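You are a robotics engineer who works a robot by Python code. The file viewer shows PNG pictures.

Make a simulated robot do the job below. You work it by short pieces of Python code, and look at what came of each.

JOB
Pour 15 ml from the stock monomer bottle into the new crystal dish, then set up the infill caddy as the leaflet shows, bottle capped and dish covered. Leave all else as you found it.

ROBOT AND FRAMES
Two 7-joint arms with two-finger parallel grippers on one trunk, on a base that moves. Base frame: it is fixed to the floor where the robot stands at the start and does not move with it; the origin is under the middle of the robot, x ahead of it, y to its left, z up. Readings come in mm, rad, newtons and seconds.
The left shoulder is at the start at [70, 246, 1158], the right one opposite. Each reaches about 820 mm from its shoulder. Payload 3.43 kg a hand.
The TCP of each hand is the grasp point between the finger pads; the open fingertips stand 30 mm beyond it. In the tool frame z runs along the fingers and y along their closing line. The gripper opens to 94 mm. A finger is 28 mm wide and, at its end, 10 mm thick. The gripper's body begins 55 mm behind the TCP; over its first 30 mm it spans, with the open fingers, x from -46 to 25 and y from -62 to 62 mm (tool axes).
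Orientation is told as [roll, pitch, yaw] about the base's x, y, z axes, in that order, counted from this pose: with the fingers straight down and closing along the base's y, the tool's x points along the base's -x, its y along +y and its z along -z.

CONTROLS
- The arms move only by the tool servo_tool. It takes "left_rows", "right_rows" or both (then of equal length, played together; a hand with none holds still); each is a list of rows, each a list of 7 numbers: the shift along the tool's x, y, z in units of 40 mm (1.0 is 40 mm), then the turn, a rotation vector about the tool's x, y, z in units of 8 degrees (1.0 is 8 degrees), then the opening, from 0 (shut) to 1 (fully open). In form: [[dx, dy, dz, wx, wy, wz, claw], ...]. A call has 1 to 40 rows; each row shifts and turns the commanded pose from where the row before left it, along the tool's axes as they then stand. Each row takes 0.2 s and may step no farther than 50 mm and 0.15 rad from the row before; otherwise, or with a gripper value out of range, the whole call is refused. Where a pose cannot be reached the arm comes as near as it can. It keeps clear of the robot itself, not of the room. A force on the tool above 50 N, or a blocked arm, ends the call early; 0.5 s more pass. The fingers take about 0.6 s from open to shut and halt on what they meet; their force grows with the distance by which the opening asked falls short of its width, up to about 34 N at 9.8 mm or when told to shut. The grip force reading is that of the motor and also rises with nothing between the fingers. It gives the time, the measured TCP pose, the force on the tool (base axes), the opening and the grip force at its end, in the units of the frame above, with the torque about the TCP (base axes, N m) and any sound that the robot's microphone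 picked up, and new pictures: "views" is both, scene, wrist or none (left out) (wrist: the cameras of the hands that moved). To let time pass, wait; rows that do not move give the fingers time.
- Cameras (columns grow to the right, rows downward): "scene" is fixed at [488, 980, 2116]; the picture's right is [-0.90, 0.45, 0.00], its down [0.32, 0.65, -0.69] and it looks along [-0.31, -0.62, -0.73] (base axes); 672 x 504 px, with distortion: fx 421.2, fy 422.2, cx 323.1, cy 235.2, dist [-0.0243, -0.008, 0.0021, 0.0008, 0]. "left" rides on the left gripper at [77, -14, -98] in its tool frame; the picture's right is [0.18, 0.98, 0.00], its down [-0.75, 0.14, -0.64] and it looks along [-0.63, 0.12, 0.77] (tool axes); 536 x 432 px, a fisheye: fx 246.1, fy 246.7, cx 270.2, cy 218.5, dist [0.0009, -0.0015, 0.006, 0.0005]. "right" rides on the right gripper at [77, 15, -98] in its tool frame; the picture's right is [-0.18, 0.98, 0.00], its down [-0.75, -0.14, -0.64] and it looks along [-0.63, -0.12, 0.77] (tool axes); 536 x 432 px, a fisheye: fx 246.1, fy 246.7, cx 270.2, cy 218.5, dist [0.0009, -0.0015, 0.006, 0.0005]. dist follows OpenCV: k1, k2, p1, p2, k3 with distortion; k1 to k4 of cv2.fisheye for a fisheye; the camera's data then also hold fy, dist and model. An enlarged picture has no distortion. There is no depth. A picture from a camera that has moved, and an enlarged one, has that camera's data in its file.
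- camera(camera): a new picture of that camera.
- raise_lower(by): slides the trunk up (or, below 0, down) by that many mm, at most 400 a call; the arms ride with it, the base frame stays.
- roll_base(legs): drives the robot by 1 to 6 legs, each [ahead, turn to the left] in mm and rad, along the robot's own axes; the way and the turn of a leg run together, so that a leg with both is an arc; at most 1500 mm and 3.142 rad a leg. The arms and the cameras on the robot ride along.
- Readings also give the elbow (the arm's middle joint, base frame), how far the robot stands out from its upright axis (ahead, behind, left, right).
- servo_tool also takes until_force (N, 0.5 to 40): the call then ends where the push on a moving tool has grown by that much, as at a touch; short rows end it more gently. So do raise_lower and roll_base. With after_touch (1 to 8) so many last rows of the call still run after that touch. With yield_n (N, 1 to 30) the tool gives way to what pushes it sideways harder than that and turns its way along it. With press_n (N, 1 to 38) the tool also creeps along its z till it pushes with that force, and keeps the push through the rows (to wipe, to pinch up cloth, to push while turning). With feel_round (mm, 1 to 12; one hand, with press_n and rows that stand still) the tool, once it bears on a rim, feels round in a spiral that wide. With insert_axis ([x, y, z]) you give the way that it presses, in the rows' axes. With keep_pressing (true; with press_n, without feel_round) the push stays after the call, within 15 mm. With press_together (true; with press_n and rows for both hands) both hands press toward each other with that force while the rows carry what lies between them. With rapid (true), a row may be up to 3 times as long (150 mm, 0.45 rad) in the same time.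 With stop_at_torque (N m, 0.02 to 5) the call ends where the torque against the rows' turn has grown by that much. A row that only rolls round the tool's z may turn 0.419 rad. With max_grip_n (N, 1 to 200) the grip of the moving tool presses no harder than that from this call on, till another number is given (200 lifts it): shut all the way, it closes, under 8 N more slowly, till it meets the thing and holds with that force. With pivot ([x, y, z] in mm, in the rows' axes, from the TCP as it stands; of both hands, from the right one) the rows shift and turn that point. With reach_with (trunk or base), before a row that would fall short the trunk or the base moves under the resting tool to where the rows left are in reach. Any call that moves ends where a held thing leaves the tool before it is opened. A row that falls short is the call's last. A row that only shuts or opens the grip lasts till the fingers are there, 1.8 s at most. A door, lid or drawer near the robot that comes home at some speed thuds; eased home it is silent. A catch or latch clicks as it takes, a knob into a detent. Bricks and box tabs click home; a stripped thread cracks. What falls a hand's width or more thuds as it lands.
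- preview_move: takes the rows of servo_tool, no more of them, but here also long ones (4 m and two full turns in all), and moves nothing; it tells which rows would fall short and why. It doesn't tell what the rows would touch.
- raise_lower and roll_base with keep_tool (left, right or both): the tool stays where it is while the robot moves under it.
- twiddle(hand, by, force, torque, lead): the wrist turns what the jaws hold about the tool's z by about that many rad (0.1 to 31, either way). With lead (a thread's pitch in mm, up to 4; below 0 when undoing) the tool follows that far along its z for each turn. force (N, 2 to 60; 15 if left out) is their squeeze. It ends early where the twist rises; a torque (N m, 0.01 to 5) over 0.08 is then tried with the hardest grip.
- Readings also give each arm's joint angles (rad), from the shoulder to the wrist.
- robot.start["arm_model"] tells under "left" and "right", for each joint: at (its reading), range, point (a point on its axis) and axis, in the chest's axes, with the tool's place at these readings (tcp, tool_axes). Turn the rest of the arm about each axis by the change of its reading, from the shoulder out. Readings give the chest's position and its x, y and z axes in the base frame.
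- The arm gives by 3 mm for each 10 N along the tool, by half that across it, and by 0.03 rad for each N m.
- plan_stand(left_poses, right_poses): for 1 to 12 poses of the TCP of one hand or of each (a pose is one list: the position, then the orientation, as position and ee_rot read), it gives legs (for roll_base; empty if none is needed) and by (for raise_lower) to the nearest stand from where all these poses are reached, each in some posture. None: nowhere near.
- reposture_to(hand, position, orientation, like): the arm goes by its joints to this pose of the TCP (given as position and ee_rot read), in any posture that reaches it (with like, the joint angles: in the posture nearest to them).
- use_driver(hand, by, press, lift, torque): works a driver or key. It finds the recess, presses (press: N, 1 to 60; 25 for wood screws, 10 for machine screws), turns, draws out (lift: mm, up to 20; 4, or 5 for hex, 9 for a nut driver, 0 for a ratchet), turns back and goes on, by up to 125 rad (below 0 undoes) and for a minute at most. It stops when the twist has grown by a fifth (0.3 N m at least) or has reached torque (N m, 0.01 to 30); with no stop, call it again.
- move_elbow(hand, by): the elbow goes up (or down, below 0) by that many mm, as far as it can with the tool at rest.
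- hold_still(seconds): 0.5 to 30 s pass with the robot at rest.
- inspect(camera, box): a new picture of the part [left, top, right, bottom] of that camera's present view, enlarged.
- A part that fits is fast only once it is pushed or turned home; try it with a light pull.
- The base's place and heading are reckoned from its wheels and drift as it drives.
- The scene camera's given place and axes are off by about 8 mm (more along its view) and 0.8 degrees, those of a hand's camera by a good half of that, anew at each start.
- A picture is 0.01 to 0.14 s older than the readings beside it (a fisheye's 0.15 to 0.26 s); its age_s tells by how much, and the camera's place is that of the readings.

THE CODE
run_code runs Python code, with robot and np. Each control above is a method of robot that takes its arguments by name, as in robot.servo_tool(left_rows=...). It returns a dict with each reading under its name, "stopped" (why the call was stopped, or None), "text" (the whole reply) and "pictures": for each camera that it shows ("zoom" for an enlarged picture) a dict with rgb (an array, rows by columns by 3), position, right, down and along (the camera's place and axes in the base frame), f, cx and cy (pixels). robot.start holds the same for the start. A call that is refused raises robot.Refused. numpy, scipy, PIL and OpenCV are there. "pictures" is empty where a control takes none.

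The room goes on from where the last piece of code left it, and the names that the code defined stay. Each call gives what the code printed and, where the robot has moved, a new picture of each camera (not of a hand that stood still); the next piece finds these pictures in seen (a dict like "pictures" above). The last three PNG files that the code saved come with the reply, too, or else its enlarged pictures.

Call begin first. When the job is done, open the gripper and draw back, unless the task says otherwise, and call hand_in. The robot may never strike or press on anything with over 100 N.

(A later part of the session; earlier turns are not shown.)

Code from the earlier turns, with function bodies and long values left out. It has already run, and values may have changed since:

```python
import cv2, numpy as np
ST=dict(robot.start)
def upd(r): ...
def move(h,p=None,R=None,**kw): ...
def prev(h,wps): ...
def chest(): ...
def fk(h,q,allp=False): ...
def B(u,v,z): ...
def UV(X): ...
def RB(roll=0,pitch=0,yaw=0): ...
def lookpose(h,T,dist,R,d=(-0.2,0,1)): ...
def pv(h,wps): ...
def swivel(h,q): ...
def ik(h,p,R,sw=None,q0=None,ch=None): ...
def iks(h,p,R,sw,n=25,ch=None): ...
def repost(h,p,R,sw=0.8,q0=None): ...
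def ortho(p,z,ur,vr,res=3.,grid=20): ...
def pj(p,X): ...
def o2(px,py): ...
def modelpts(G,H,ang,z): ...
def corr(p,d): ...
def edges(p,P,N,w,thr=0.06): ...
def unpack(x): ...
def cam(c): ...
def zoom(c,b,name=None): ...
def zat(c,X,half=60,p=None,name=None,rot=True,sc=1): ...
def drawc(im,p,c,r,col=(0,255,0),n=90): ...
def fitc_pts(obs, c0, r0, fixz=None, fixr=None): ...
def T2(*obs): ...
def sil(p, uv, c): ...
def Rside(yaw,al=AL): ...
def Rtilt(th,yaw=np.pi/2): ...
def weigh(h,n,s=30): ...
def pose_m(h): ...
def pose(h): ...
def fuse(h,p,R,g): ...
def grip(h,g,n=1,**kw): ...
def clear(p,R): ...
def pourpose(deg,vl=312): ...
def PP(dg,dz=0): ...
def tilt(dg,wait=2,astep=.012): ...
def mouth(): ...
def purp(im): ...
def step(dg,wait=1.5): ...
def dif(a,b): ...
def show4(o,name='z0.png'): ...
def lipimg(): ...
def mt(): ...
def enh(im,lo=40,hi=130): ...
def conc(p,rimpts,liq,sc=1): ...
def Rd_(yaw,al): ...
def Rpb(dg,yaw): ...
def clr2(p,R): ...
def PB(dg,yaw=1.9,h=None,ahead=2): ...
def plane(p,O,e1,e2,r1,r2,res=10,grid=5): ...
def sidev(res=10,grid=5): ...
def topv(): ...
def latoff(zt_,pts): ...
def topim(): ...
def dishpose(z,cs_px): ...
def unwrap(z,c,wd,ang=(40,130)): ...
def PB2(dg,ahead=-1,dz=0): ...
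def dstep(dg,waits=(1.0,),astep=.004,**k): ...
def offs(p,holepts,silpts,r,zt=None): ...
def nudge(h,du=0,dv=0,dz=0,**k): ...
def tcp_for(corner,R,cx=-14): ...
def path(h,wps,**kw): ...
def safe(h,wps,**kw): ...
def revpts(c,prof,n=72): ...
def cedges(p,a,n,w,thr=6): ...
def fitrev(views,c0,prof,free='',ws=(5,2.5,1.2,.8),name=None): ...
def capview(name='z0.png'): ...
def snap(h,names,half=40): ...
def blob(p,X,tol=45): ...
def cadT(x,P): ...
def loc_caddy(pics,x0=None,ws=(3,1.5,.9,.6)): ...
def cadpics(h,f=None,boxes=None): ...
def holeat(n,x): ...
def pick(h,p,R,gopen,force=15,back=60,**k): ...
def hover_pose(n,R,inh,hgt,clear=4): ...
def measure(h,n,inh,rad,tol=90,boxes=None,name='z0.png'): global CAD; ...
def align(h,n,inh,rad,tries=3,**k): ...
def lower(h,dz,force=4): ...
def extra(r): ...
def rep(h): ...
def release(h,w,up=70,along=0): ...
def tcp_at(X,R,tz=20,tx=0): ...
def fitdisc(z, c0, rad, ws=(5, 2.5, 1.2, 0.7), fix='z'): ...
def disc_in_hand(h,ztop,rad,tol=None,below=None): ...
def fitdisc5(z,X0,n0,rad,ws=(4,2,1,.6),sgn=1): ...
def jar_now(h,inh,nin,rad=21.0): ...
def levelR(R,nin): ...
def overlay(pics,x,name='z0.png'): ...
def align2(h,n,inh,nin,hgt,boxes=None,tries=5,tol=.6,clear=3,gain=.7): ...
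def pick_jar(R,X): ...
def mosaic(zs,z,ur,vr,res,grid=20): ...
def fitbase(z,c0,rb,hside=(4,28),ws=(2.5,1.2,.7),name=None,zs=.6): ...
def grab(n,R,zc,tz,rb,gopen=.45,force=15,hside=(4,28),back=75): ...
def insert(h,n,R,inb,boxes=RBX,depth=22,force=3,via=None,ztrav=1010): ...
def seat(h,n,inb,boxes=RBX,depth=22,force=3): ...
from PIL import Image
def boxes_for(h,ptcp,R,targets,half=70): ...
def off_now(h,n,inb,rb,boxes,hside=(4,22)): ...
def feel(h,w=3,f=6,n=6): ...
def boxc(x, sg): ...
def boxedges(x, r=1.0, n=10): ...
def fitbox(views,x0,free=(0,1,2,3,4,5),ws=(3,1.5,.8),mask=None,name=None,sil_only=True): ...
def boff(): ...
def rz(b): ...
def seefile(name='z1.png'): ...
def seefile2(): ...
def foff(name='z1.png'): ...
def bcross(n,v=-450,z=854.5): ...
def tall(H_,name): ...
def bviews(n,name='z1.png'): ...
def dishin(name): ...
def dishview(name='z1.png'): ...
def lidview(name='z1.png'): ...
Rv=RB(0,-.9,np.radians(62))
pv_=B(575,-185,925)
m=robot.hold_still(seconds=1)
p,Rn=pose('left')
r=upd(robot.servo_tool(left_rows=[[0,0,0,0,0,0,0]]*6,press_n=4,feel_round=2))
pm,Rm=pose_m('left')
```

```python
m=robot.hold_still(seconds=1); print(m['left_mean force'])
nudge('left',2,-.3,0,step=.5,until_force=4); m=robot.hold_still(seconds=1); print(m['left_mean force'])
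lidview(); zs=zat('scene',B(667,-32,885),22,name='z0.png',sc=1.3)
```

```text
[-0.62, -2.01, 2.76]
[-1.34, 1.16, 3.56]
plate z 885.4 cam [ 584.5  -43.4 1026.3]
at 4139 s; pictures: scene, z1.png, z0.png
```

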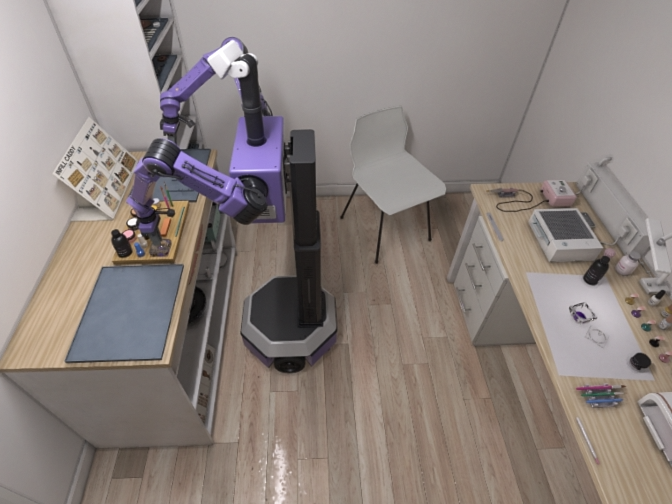

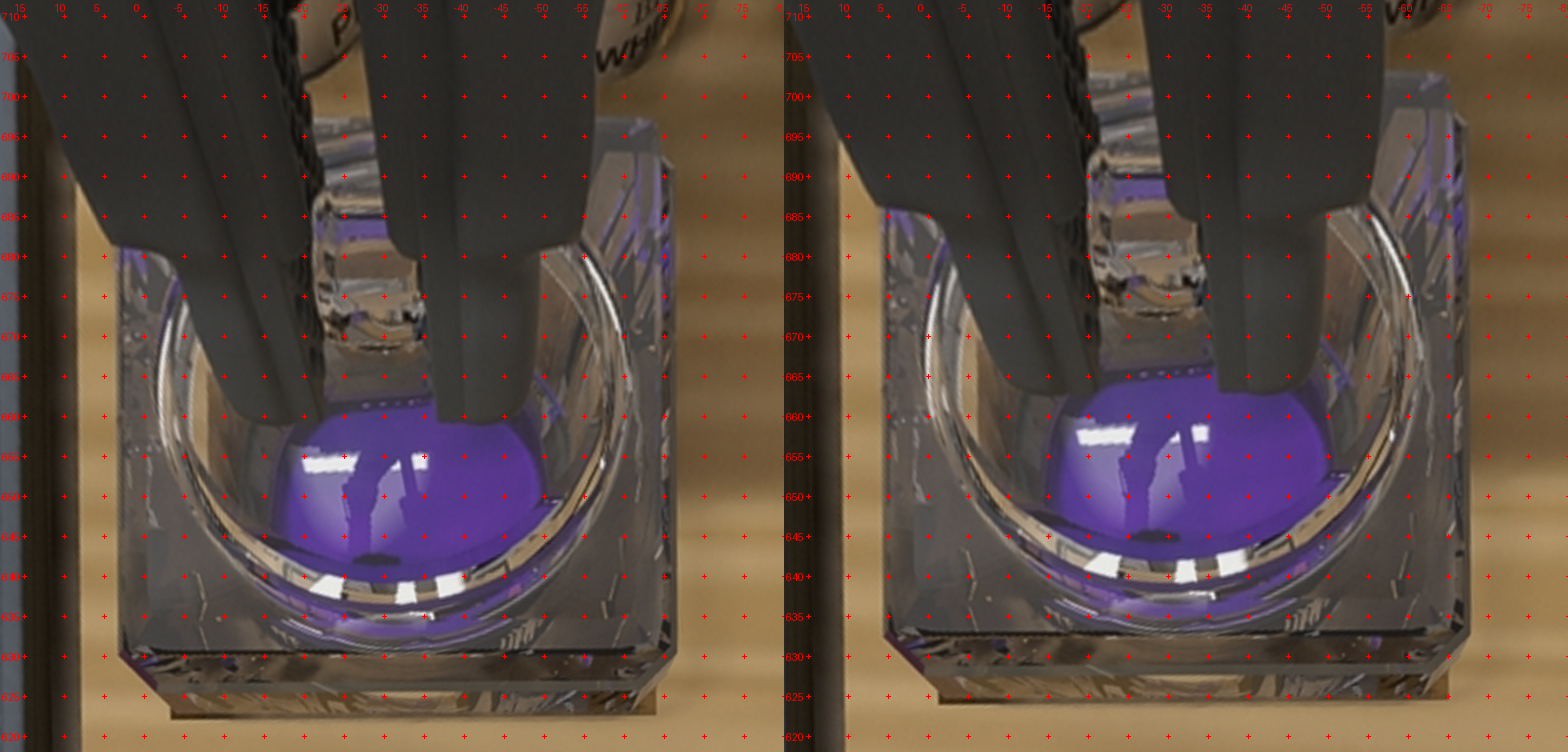

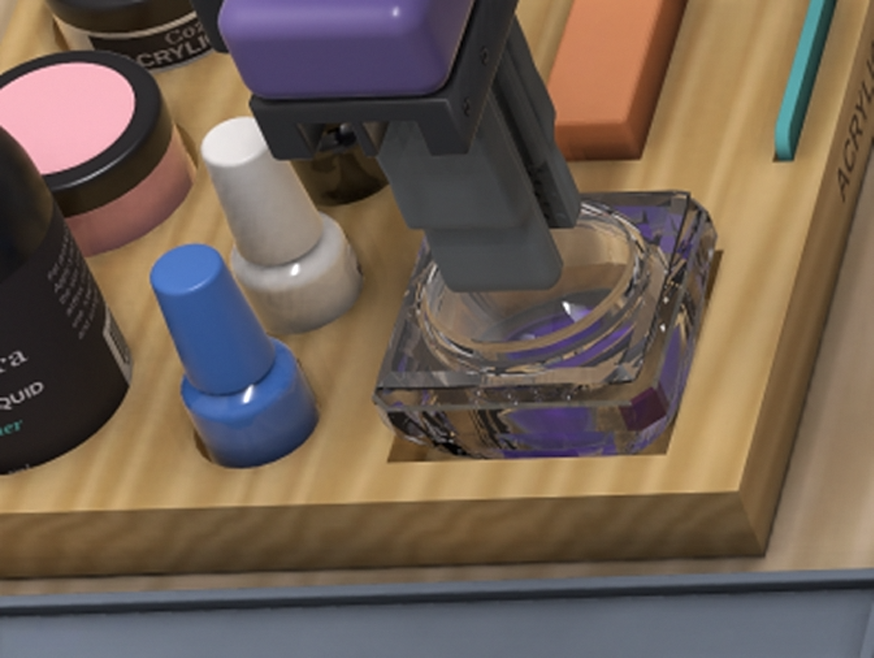

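```python
nudge('left',0,0,1.2,step=.6); m=robot.hold_still(seconds=1); print(m['left_mean force'])
grip('left',.3,4); p,Rn=pose('left'); path('left',[(p+[0,0,45],Rn)],step=6,quiet=True)
Rside=RB(0,-1.0,-np.pi/2+.01)
wps=[(B(660,60,1000),RB(0,-.3,-.6)),(B(680,90,935),Rside)]; print(pv('left',wps)); safe('left',wps,g=.9,step=20)
upd(robot.hold_still(seconds=.8)); zS=zat('left',B(666,-20,880),55,name='z1.png',sc=2); print(UV(zS['position']))
```

```text
[-1.29, 0.74, 0.33]
left UV [665.  -31.2 931.6] F [0.7, 0.4, -0.1] w 28.1 gf 0.1 
every row is in reach
left UV [680.   90.2 935.2] F [0.4, 0.0, -0.3] w 84.6 gf 0.1 
[667.048 215.271 918.838]
at 4148 s; pictures: scene, left, z1.png
```

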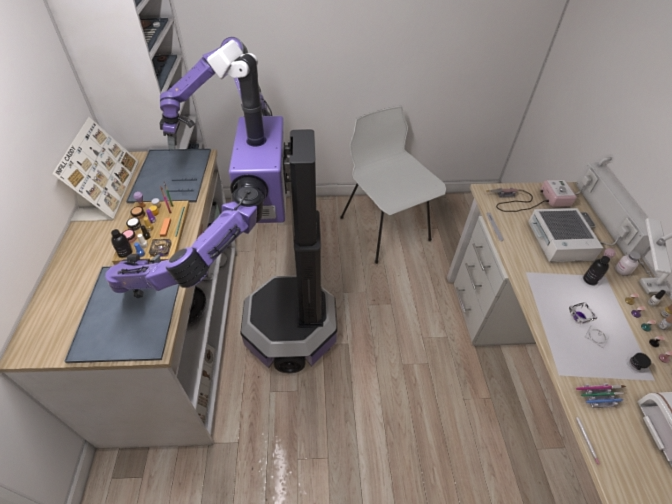

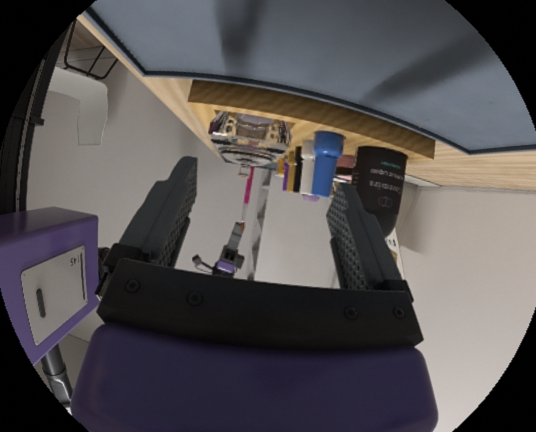

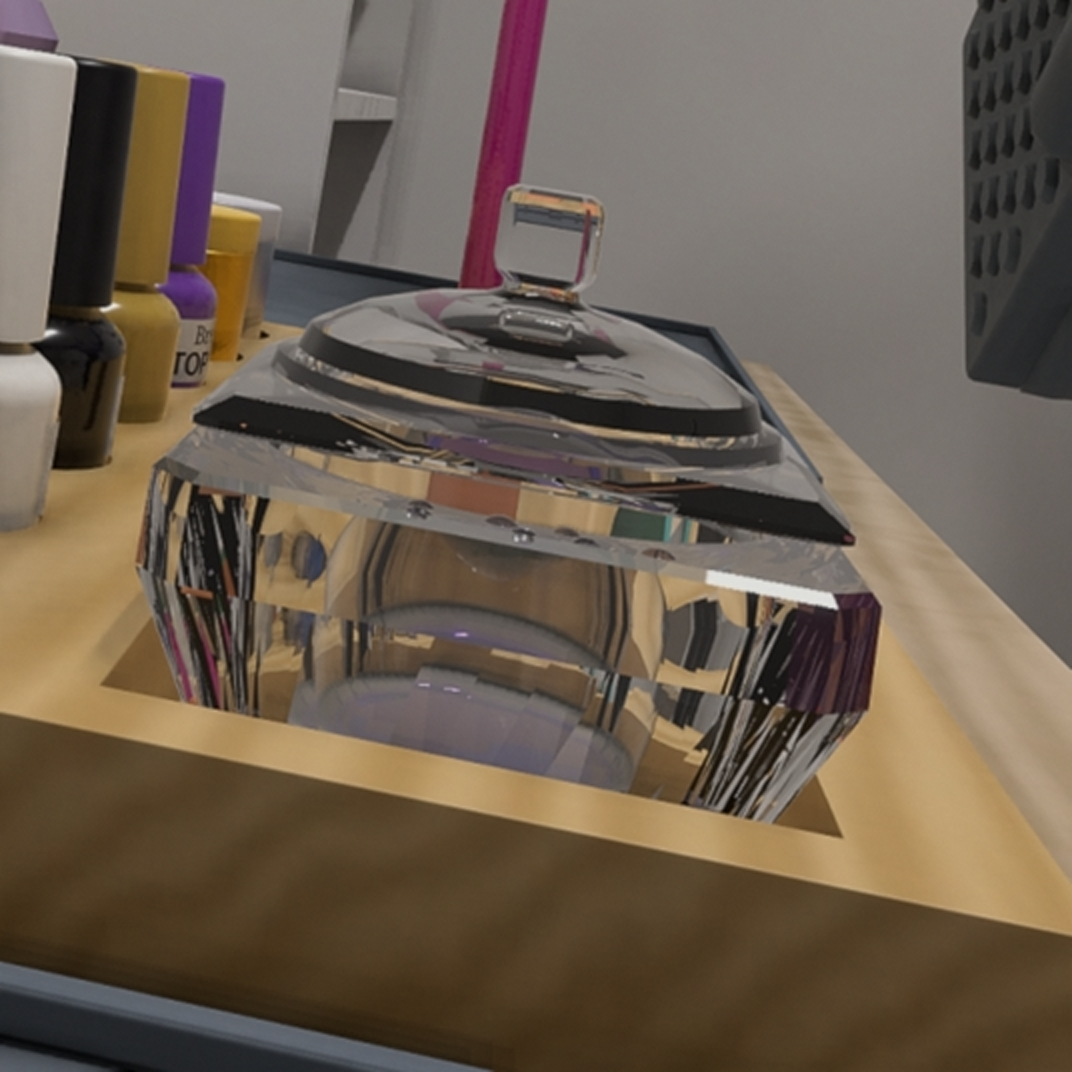

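```python
r=safe('left',[(B(680,62,898),Rside)],g=1,step=8,until_force=3)
upd(robot.hold_still(seconds=.8)); zS=zat('left',B(665,-25,882),56); print(UV(zS['position']))
plane(zS,B(665,-32,0),B(-1,0,0),np.array([0,0,1.]),(-48,48),(855,915),res=15,grid=5).save('z1.png')
zS2=zat('left',B(690,-25,882),24); zS3=zat('left',B(640,-25,882),24)
Image.fromarray(np.hstack([np.array(plane(q_,B(665,-32,0),B(-1,0,0),np.array([0,0,1.]),rr_,(868,896),res=24,grid=5)) for q_,rr_ in [(zS2,(-44,-12)),(zS3,(12,44))]])).save('z2.png')
```

```text
left UV [680.3  62.6 898. ] F [-0.9, 0.5, -1.1] w 93.7 gf 0.1 
[667.643 187.048 880.351]
at 4151 s; pictures: scene, left, z1.png, z2.png
```

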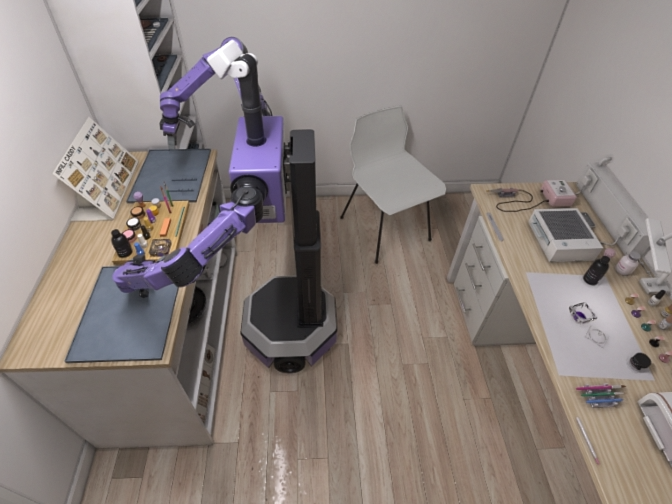

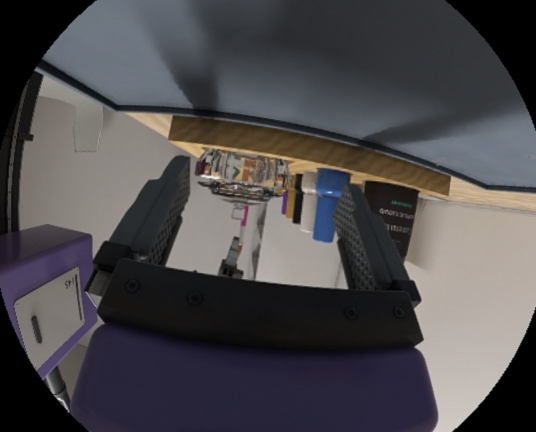

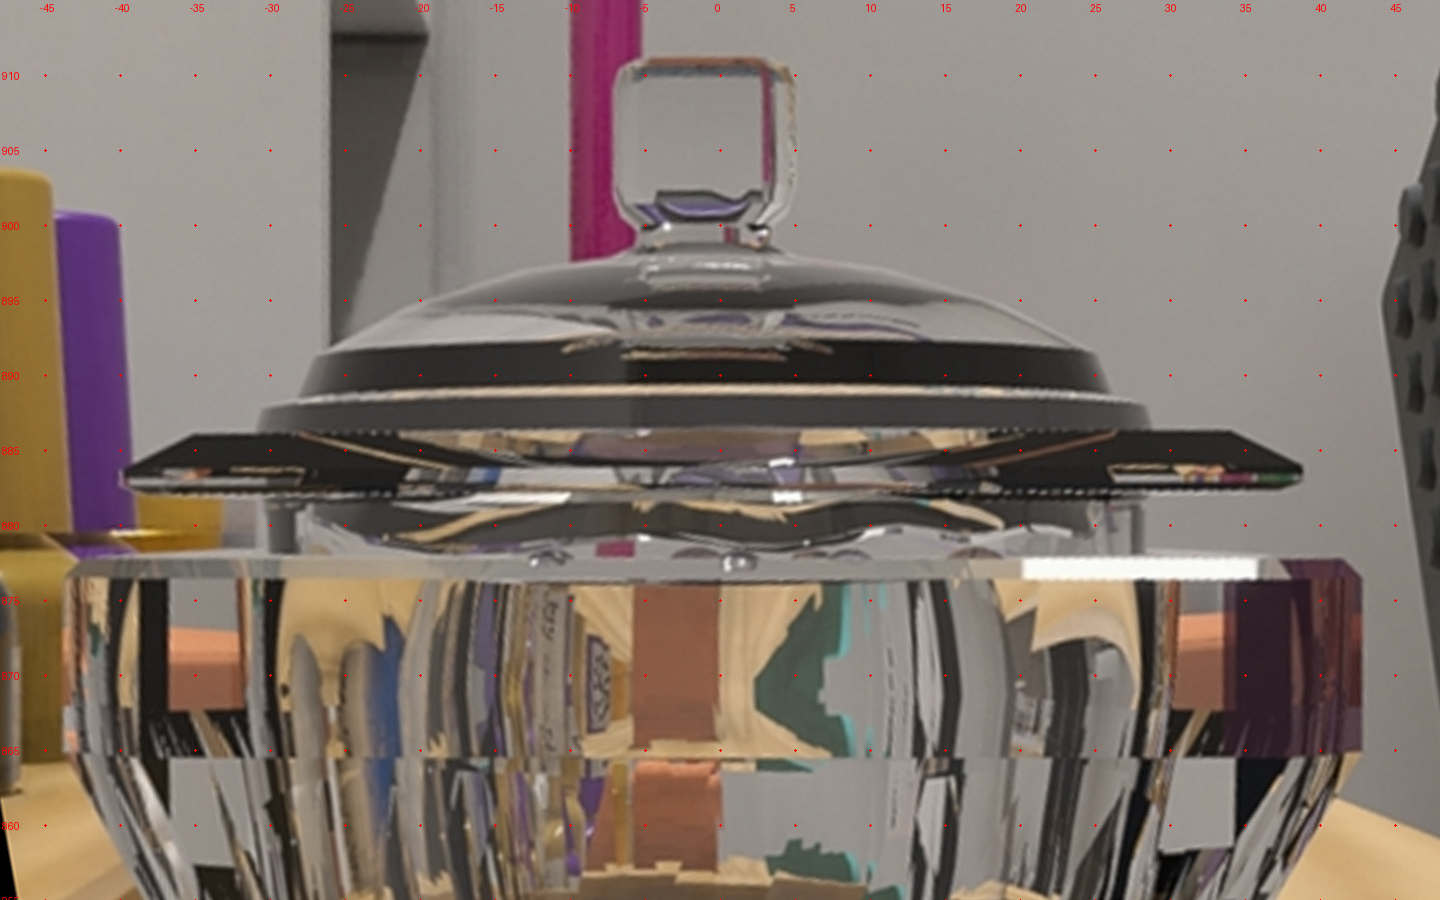

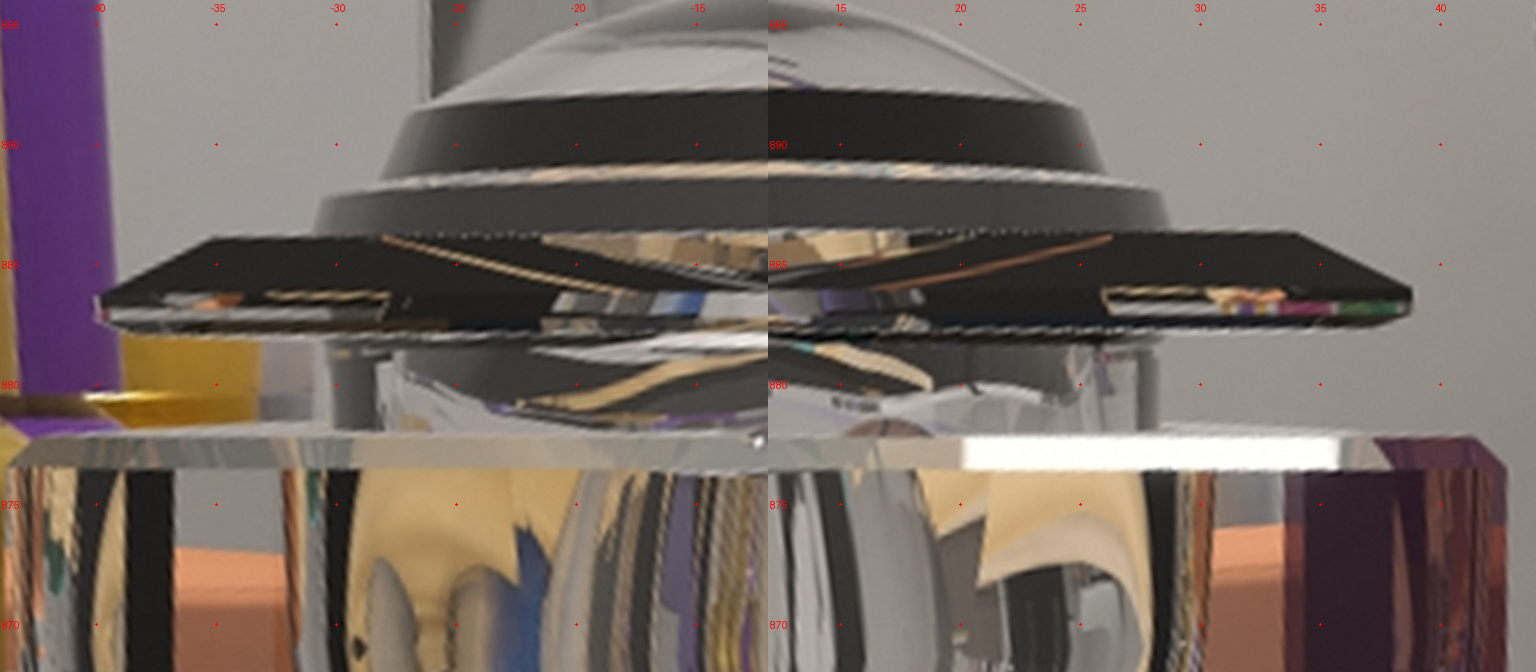

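```python
for n_ in ['DISH','DP','DY','LV','BP']:
    print(n_,globals().get(n_))
safe('left',[(B(680,90,990),Rside),(B(660,160,1040),RB(0,-.3,-.6))],step=20,quiet=True)
Rl2=RB(0,-.75,0.0); wps=[(B(760,-520,1050),RB(0,-.5,0)),(B(850,-505,985),Rl2)]; print(pv('right',wps)); safe('right',wps,g=1,quiet=True)
upd(robot.hold_still(seconds=.8)); f=cam('right'); Image.fromarray(f['rgb'][::-1,::-1]).resize((1072,864)).save('z1.png')
```

```text
DISH [624.  323.6]
DP [[ 28.418  37.116  23.679]
 [ 28.418  33.416  23.679]
 [ 28.418  29.716  23.679]
 ...
 [ -7.543 -22.398  47.115]
 [ -7.543 -25.213  47.115]
 [ -7.543 -28.027  47.115]]
DY -0.246
LV [-0.996  0.091  0.   ]
BP [[ 57.053   1.926 -12.088]
 [ 57.009   0.36  -12.183]
 [ 56.877  -1.178 -12.467]
 ...
 [-58.24    9.72   60.102]
 [-57.908   5.858  60.814]
 [-57.797   1.926  61.052]]
every row is in reach
at 4158 s; pictures: scene, right, left, z1.png
```

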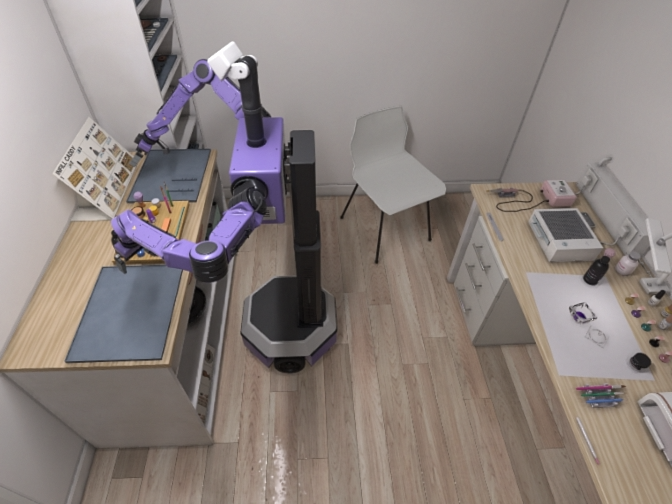

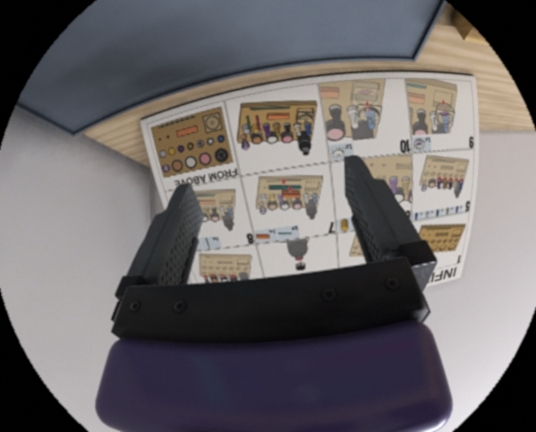

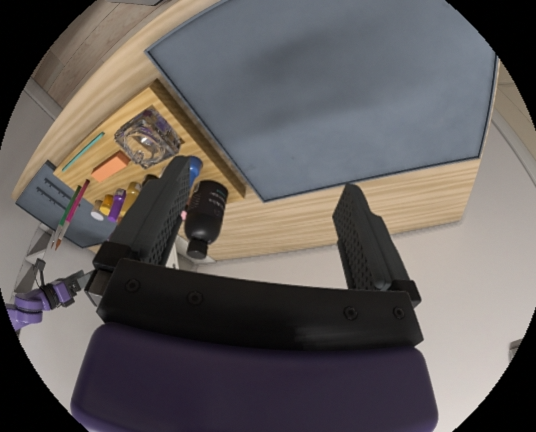

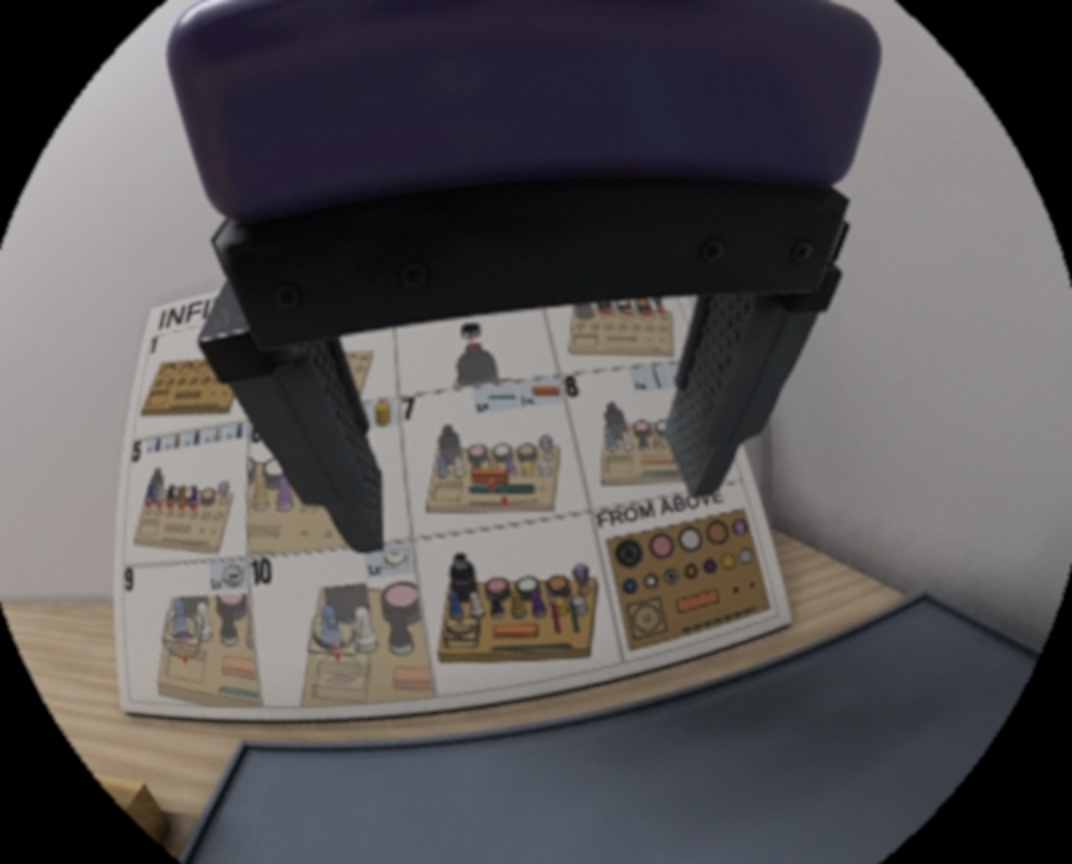

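```python
Image.fromarray(np.hstack([rz([432,590,502,660]),rz([295,590,405,700])])).save('z1.png')
Image.fromarray(np.hstack([rz([430,520,610,700]),rz([370,535,420,585])])).save('z2.png')
```

```text
at 4158 s; pictures: z1.png, z2.png
```

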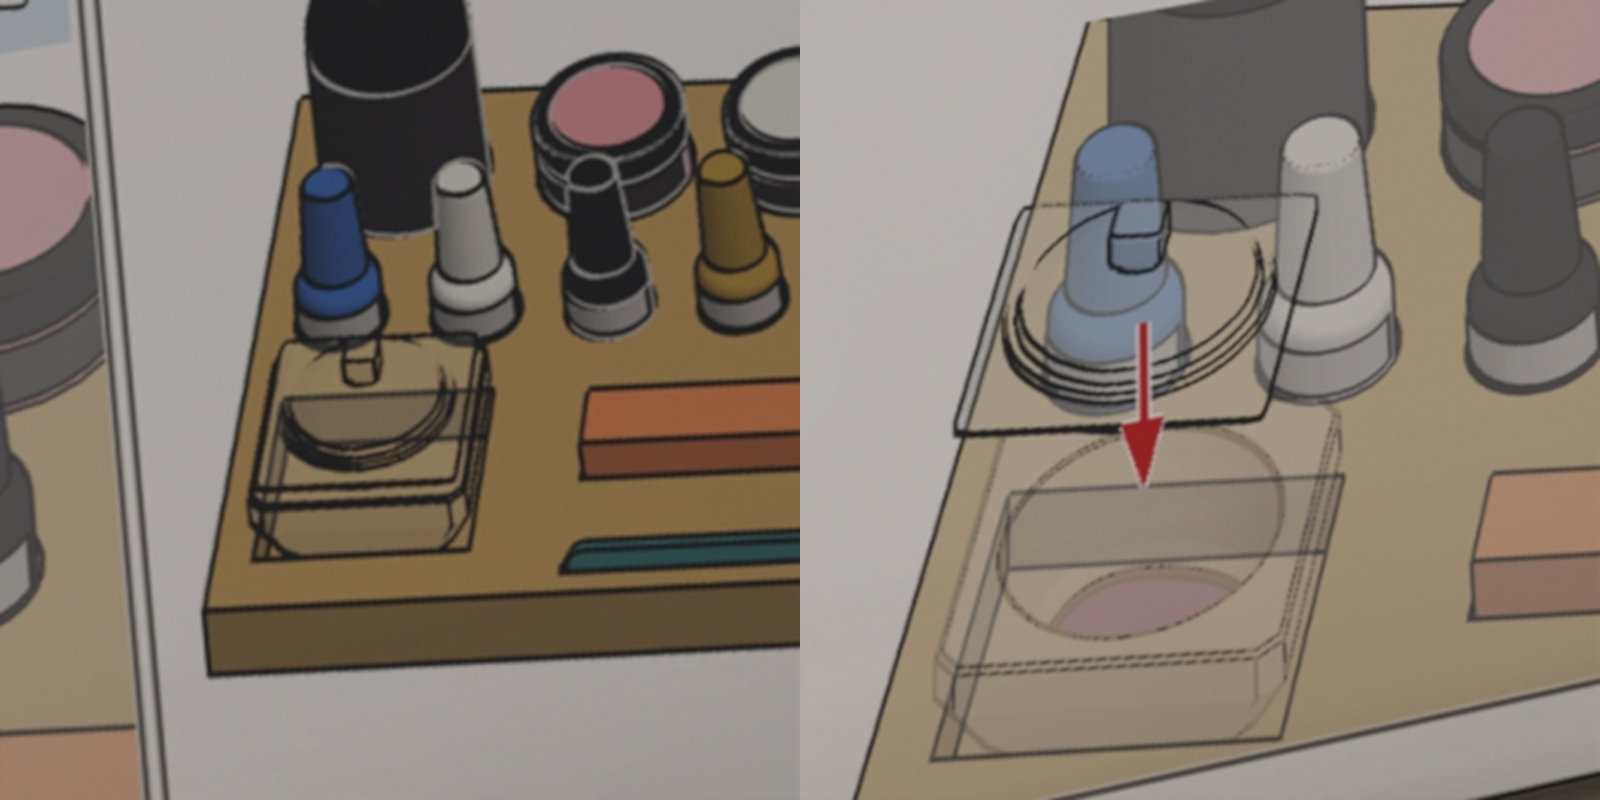

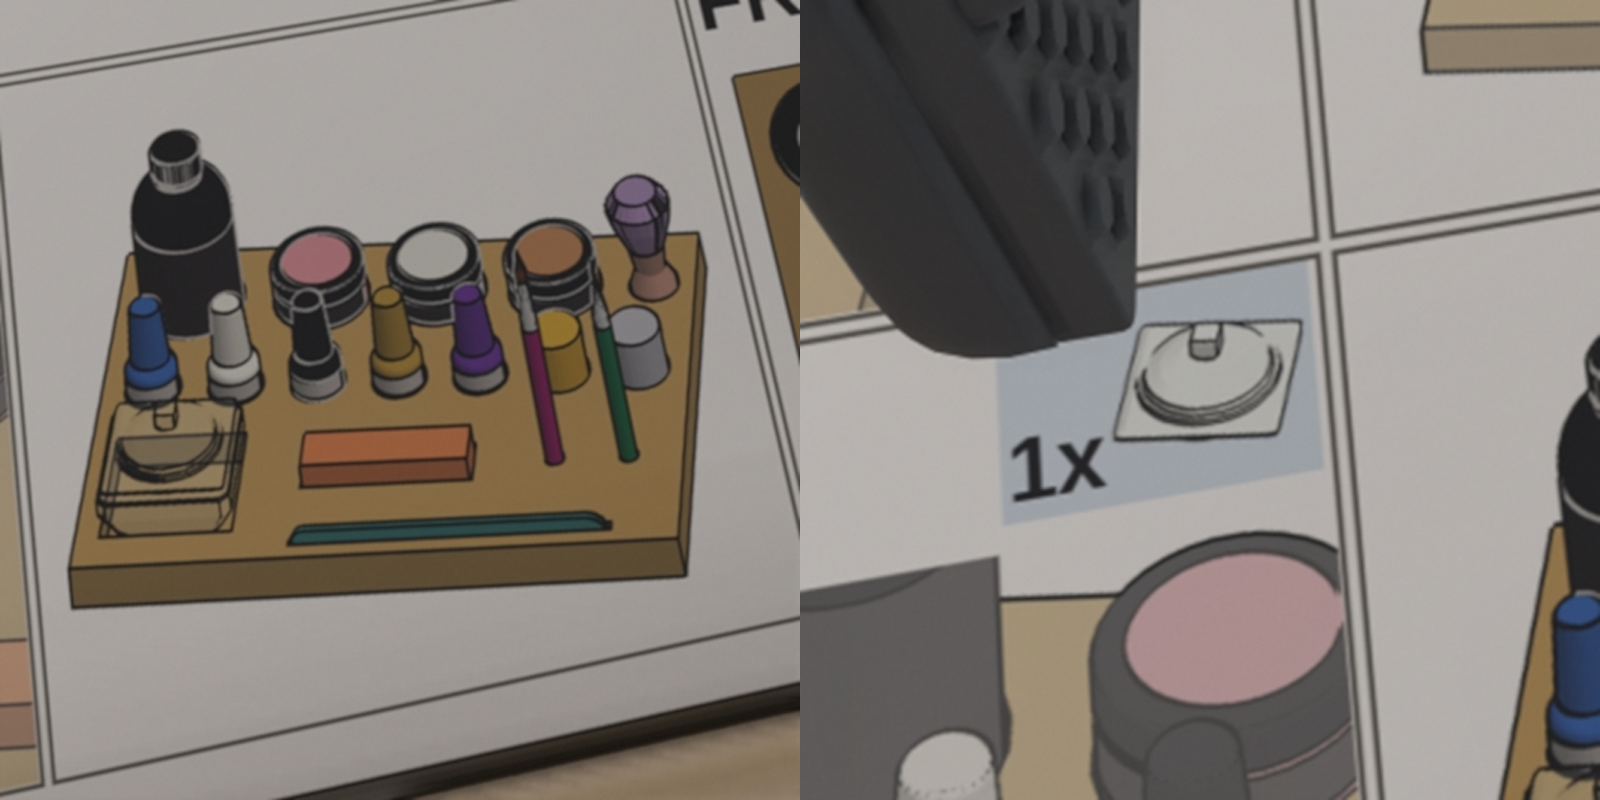

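```python
safe('right',[(B(760,-520,1050),RB(0,-.5,0)),(B(660,-520,1090),RB(0,-.1,0))],g=1,quiet=True)
wps=[(B(660,40,1110),RB(0,-.15,-.2)),(B(690,-140,1120),RB(0,-.15,0))]; safe('left',wps,g=1,quiet=True,step=25)
upd(robot.hold_still(seconds=.8)); zT=zat('left',B(710,-155,880),125); print(UV(zT['position']))
ortho(zT,870,(590,880),(-350,40),res=3,grid=0).save('z1.png')
za=zat('left',B(730,-70,885),75,sc=1.5); zb=zat('left',B(730,-240,885),75,sc=1.5)
Image.fromarray(np.hstack([za['rgb'],zb['rgb']])).save('z2.png')
```

```text
[ 597.425 -152.771 1201.999]
at 4164 s; pictures: scene, right, left, z1.png, z2.png
```

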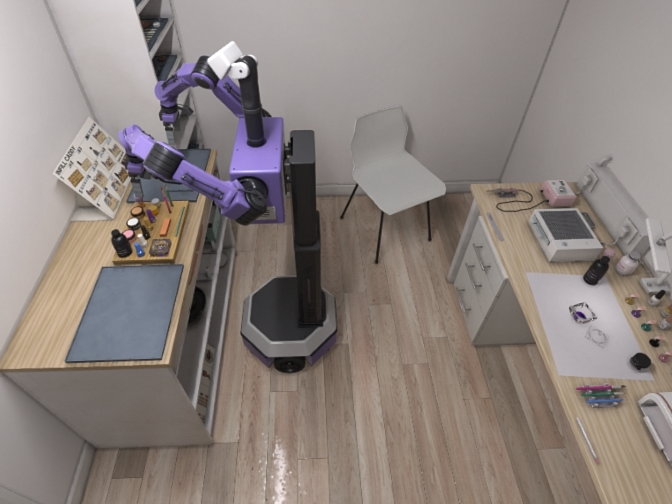

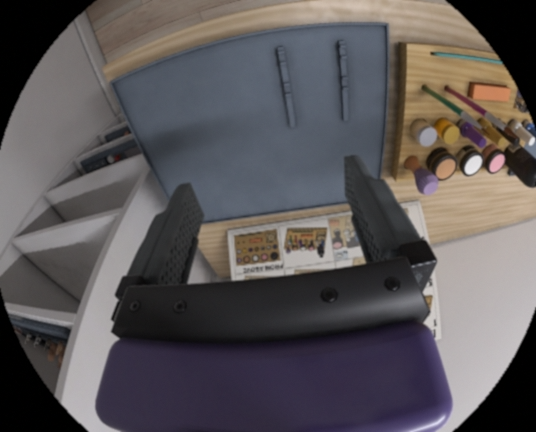

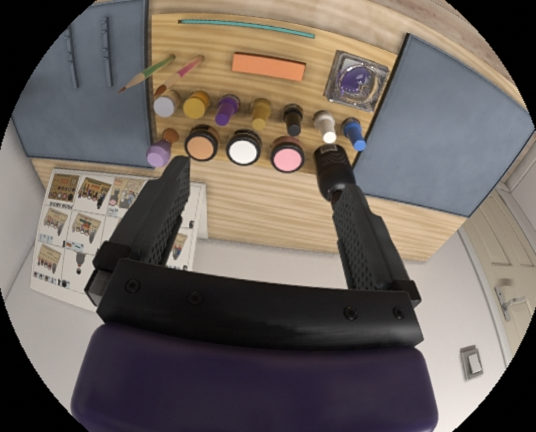

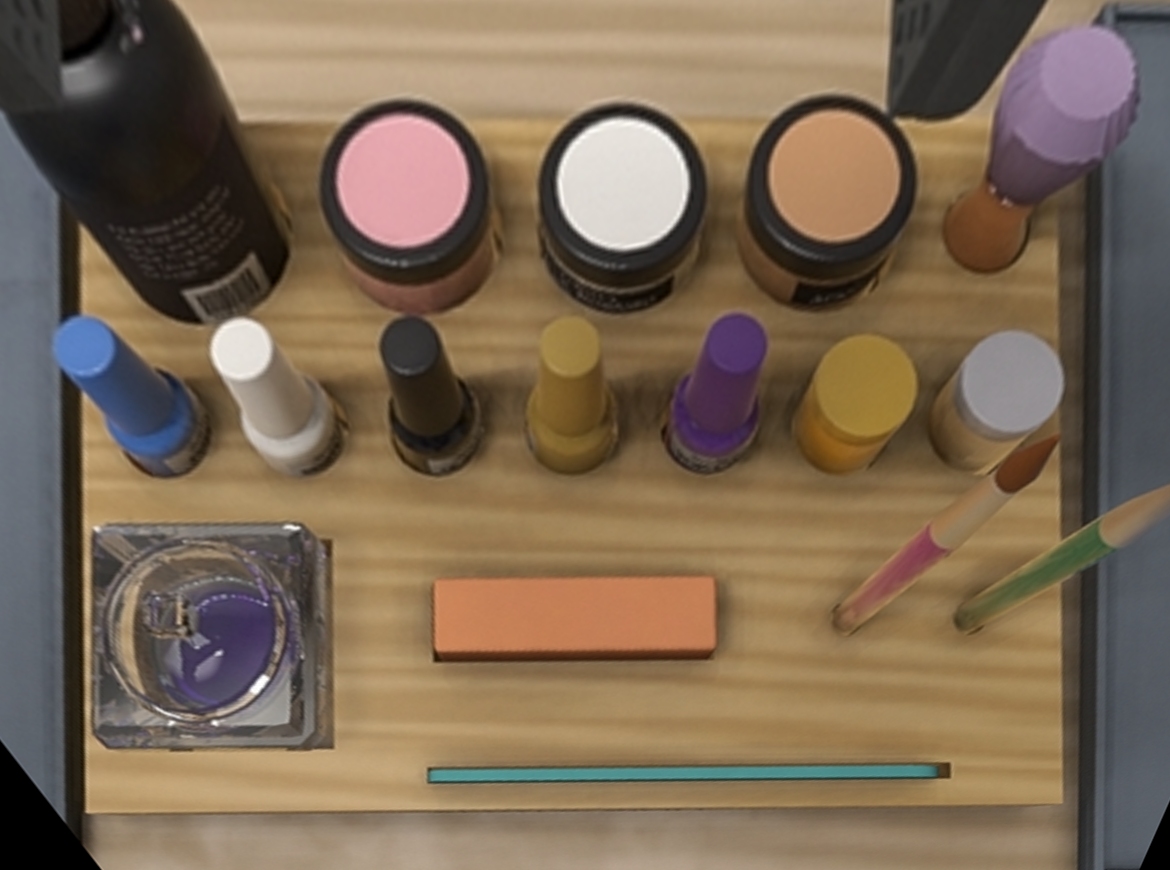

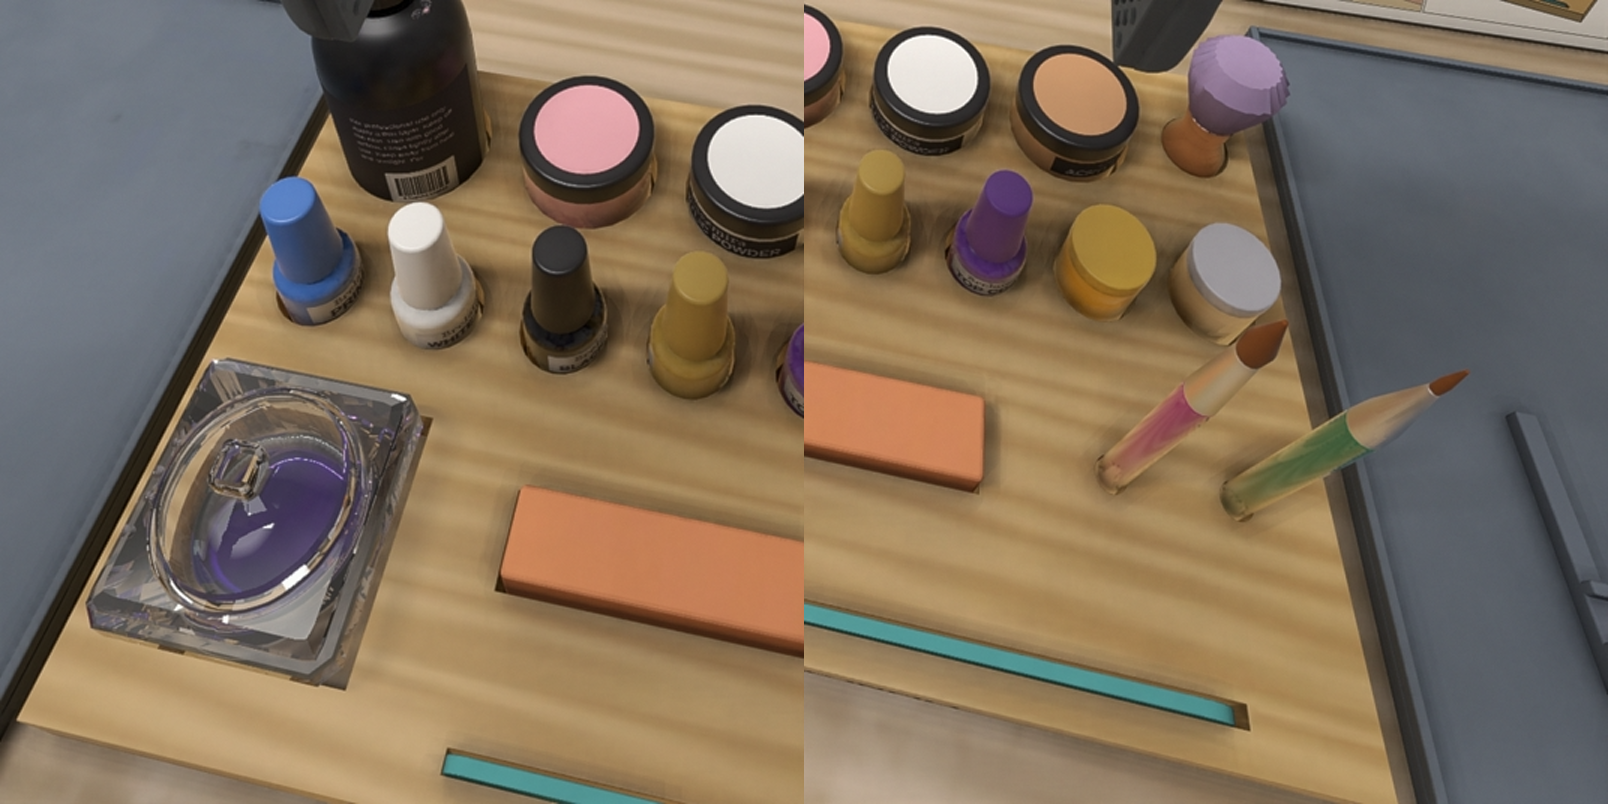

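```python
safe('left',[(B(660,60,1120),RB()),(B(620,290,1090),RB())],g=1,quiet=True)
safe('right',[(B(630,-540,1090),RB(0,0,-.1))],g=1,quiet=True)
m=upd(robot.hold_still(seconds=5)); print(m['left_grip_width'],m['right_grip_width'],m['left_mean force'],m['right_mean force'])
z=zat('scene',B(720,-140,890),60,name='z1.png',sc=1.7)
```

```text
93.7 93.9 [-0.02, 0.03, 0.12] [0.12, -0.04, 0.0]
at 4174 s; pictures: scene, right, left, z1.png
```

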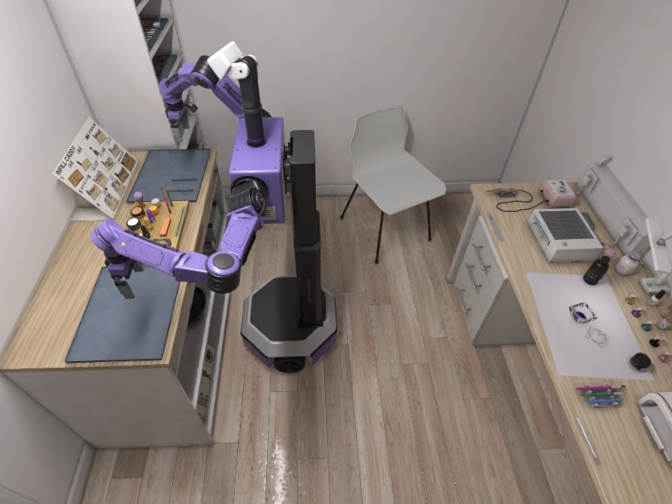

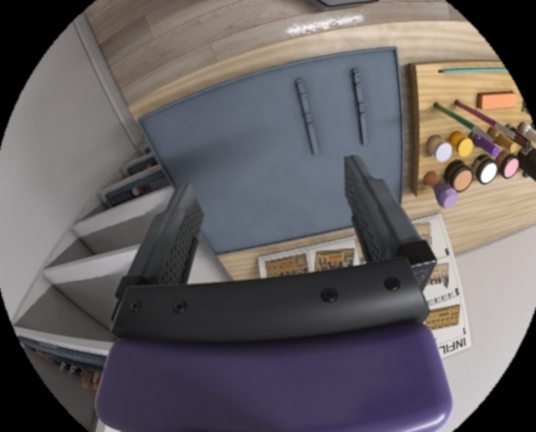

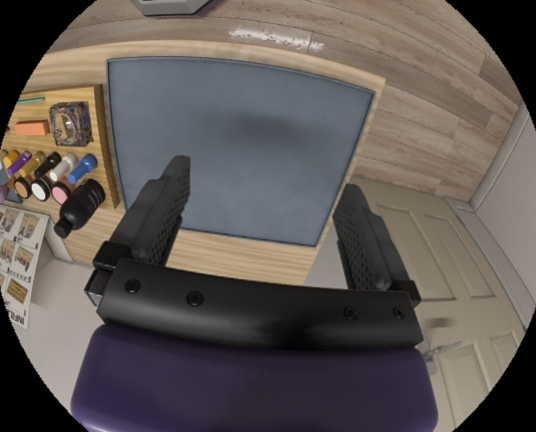

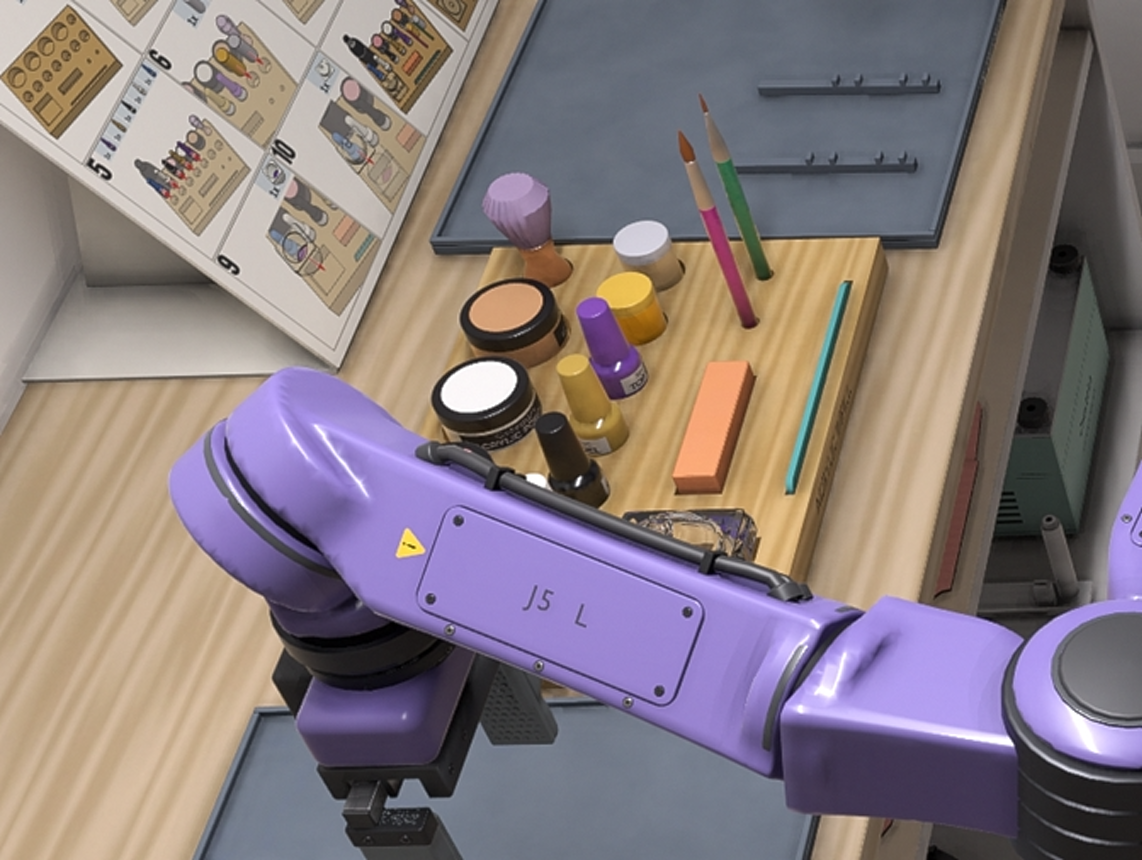

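Request:
hand_in()

```text
Handed in.
```

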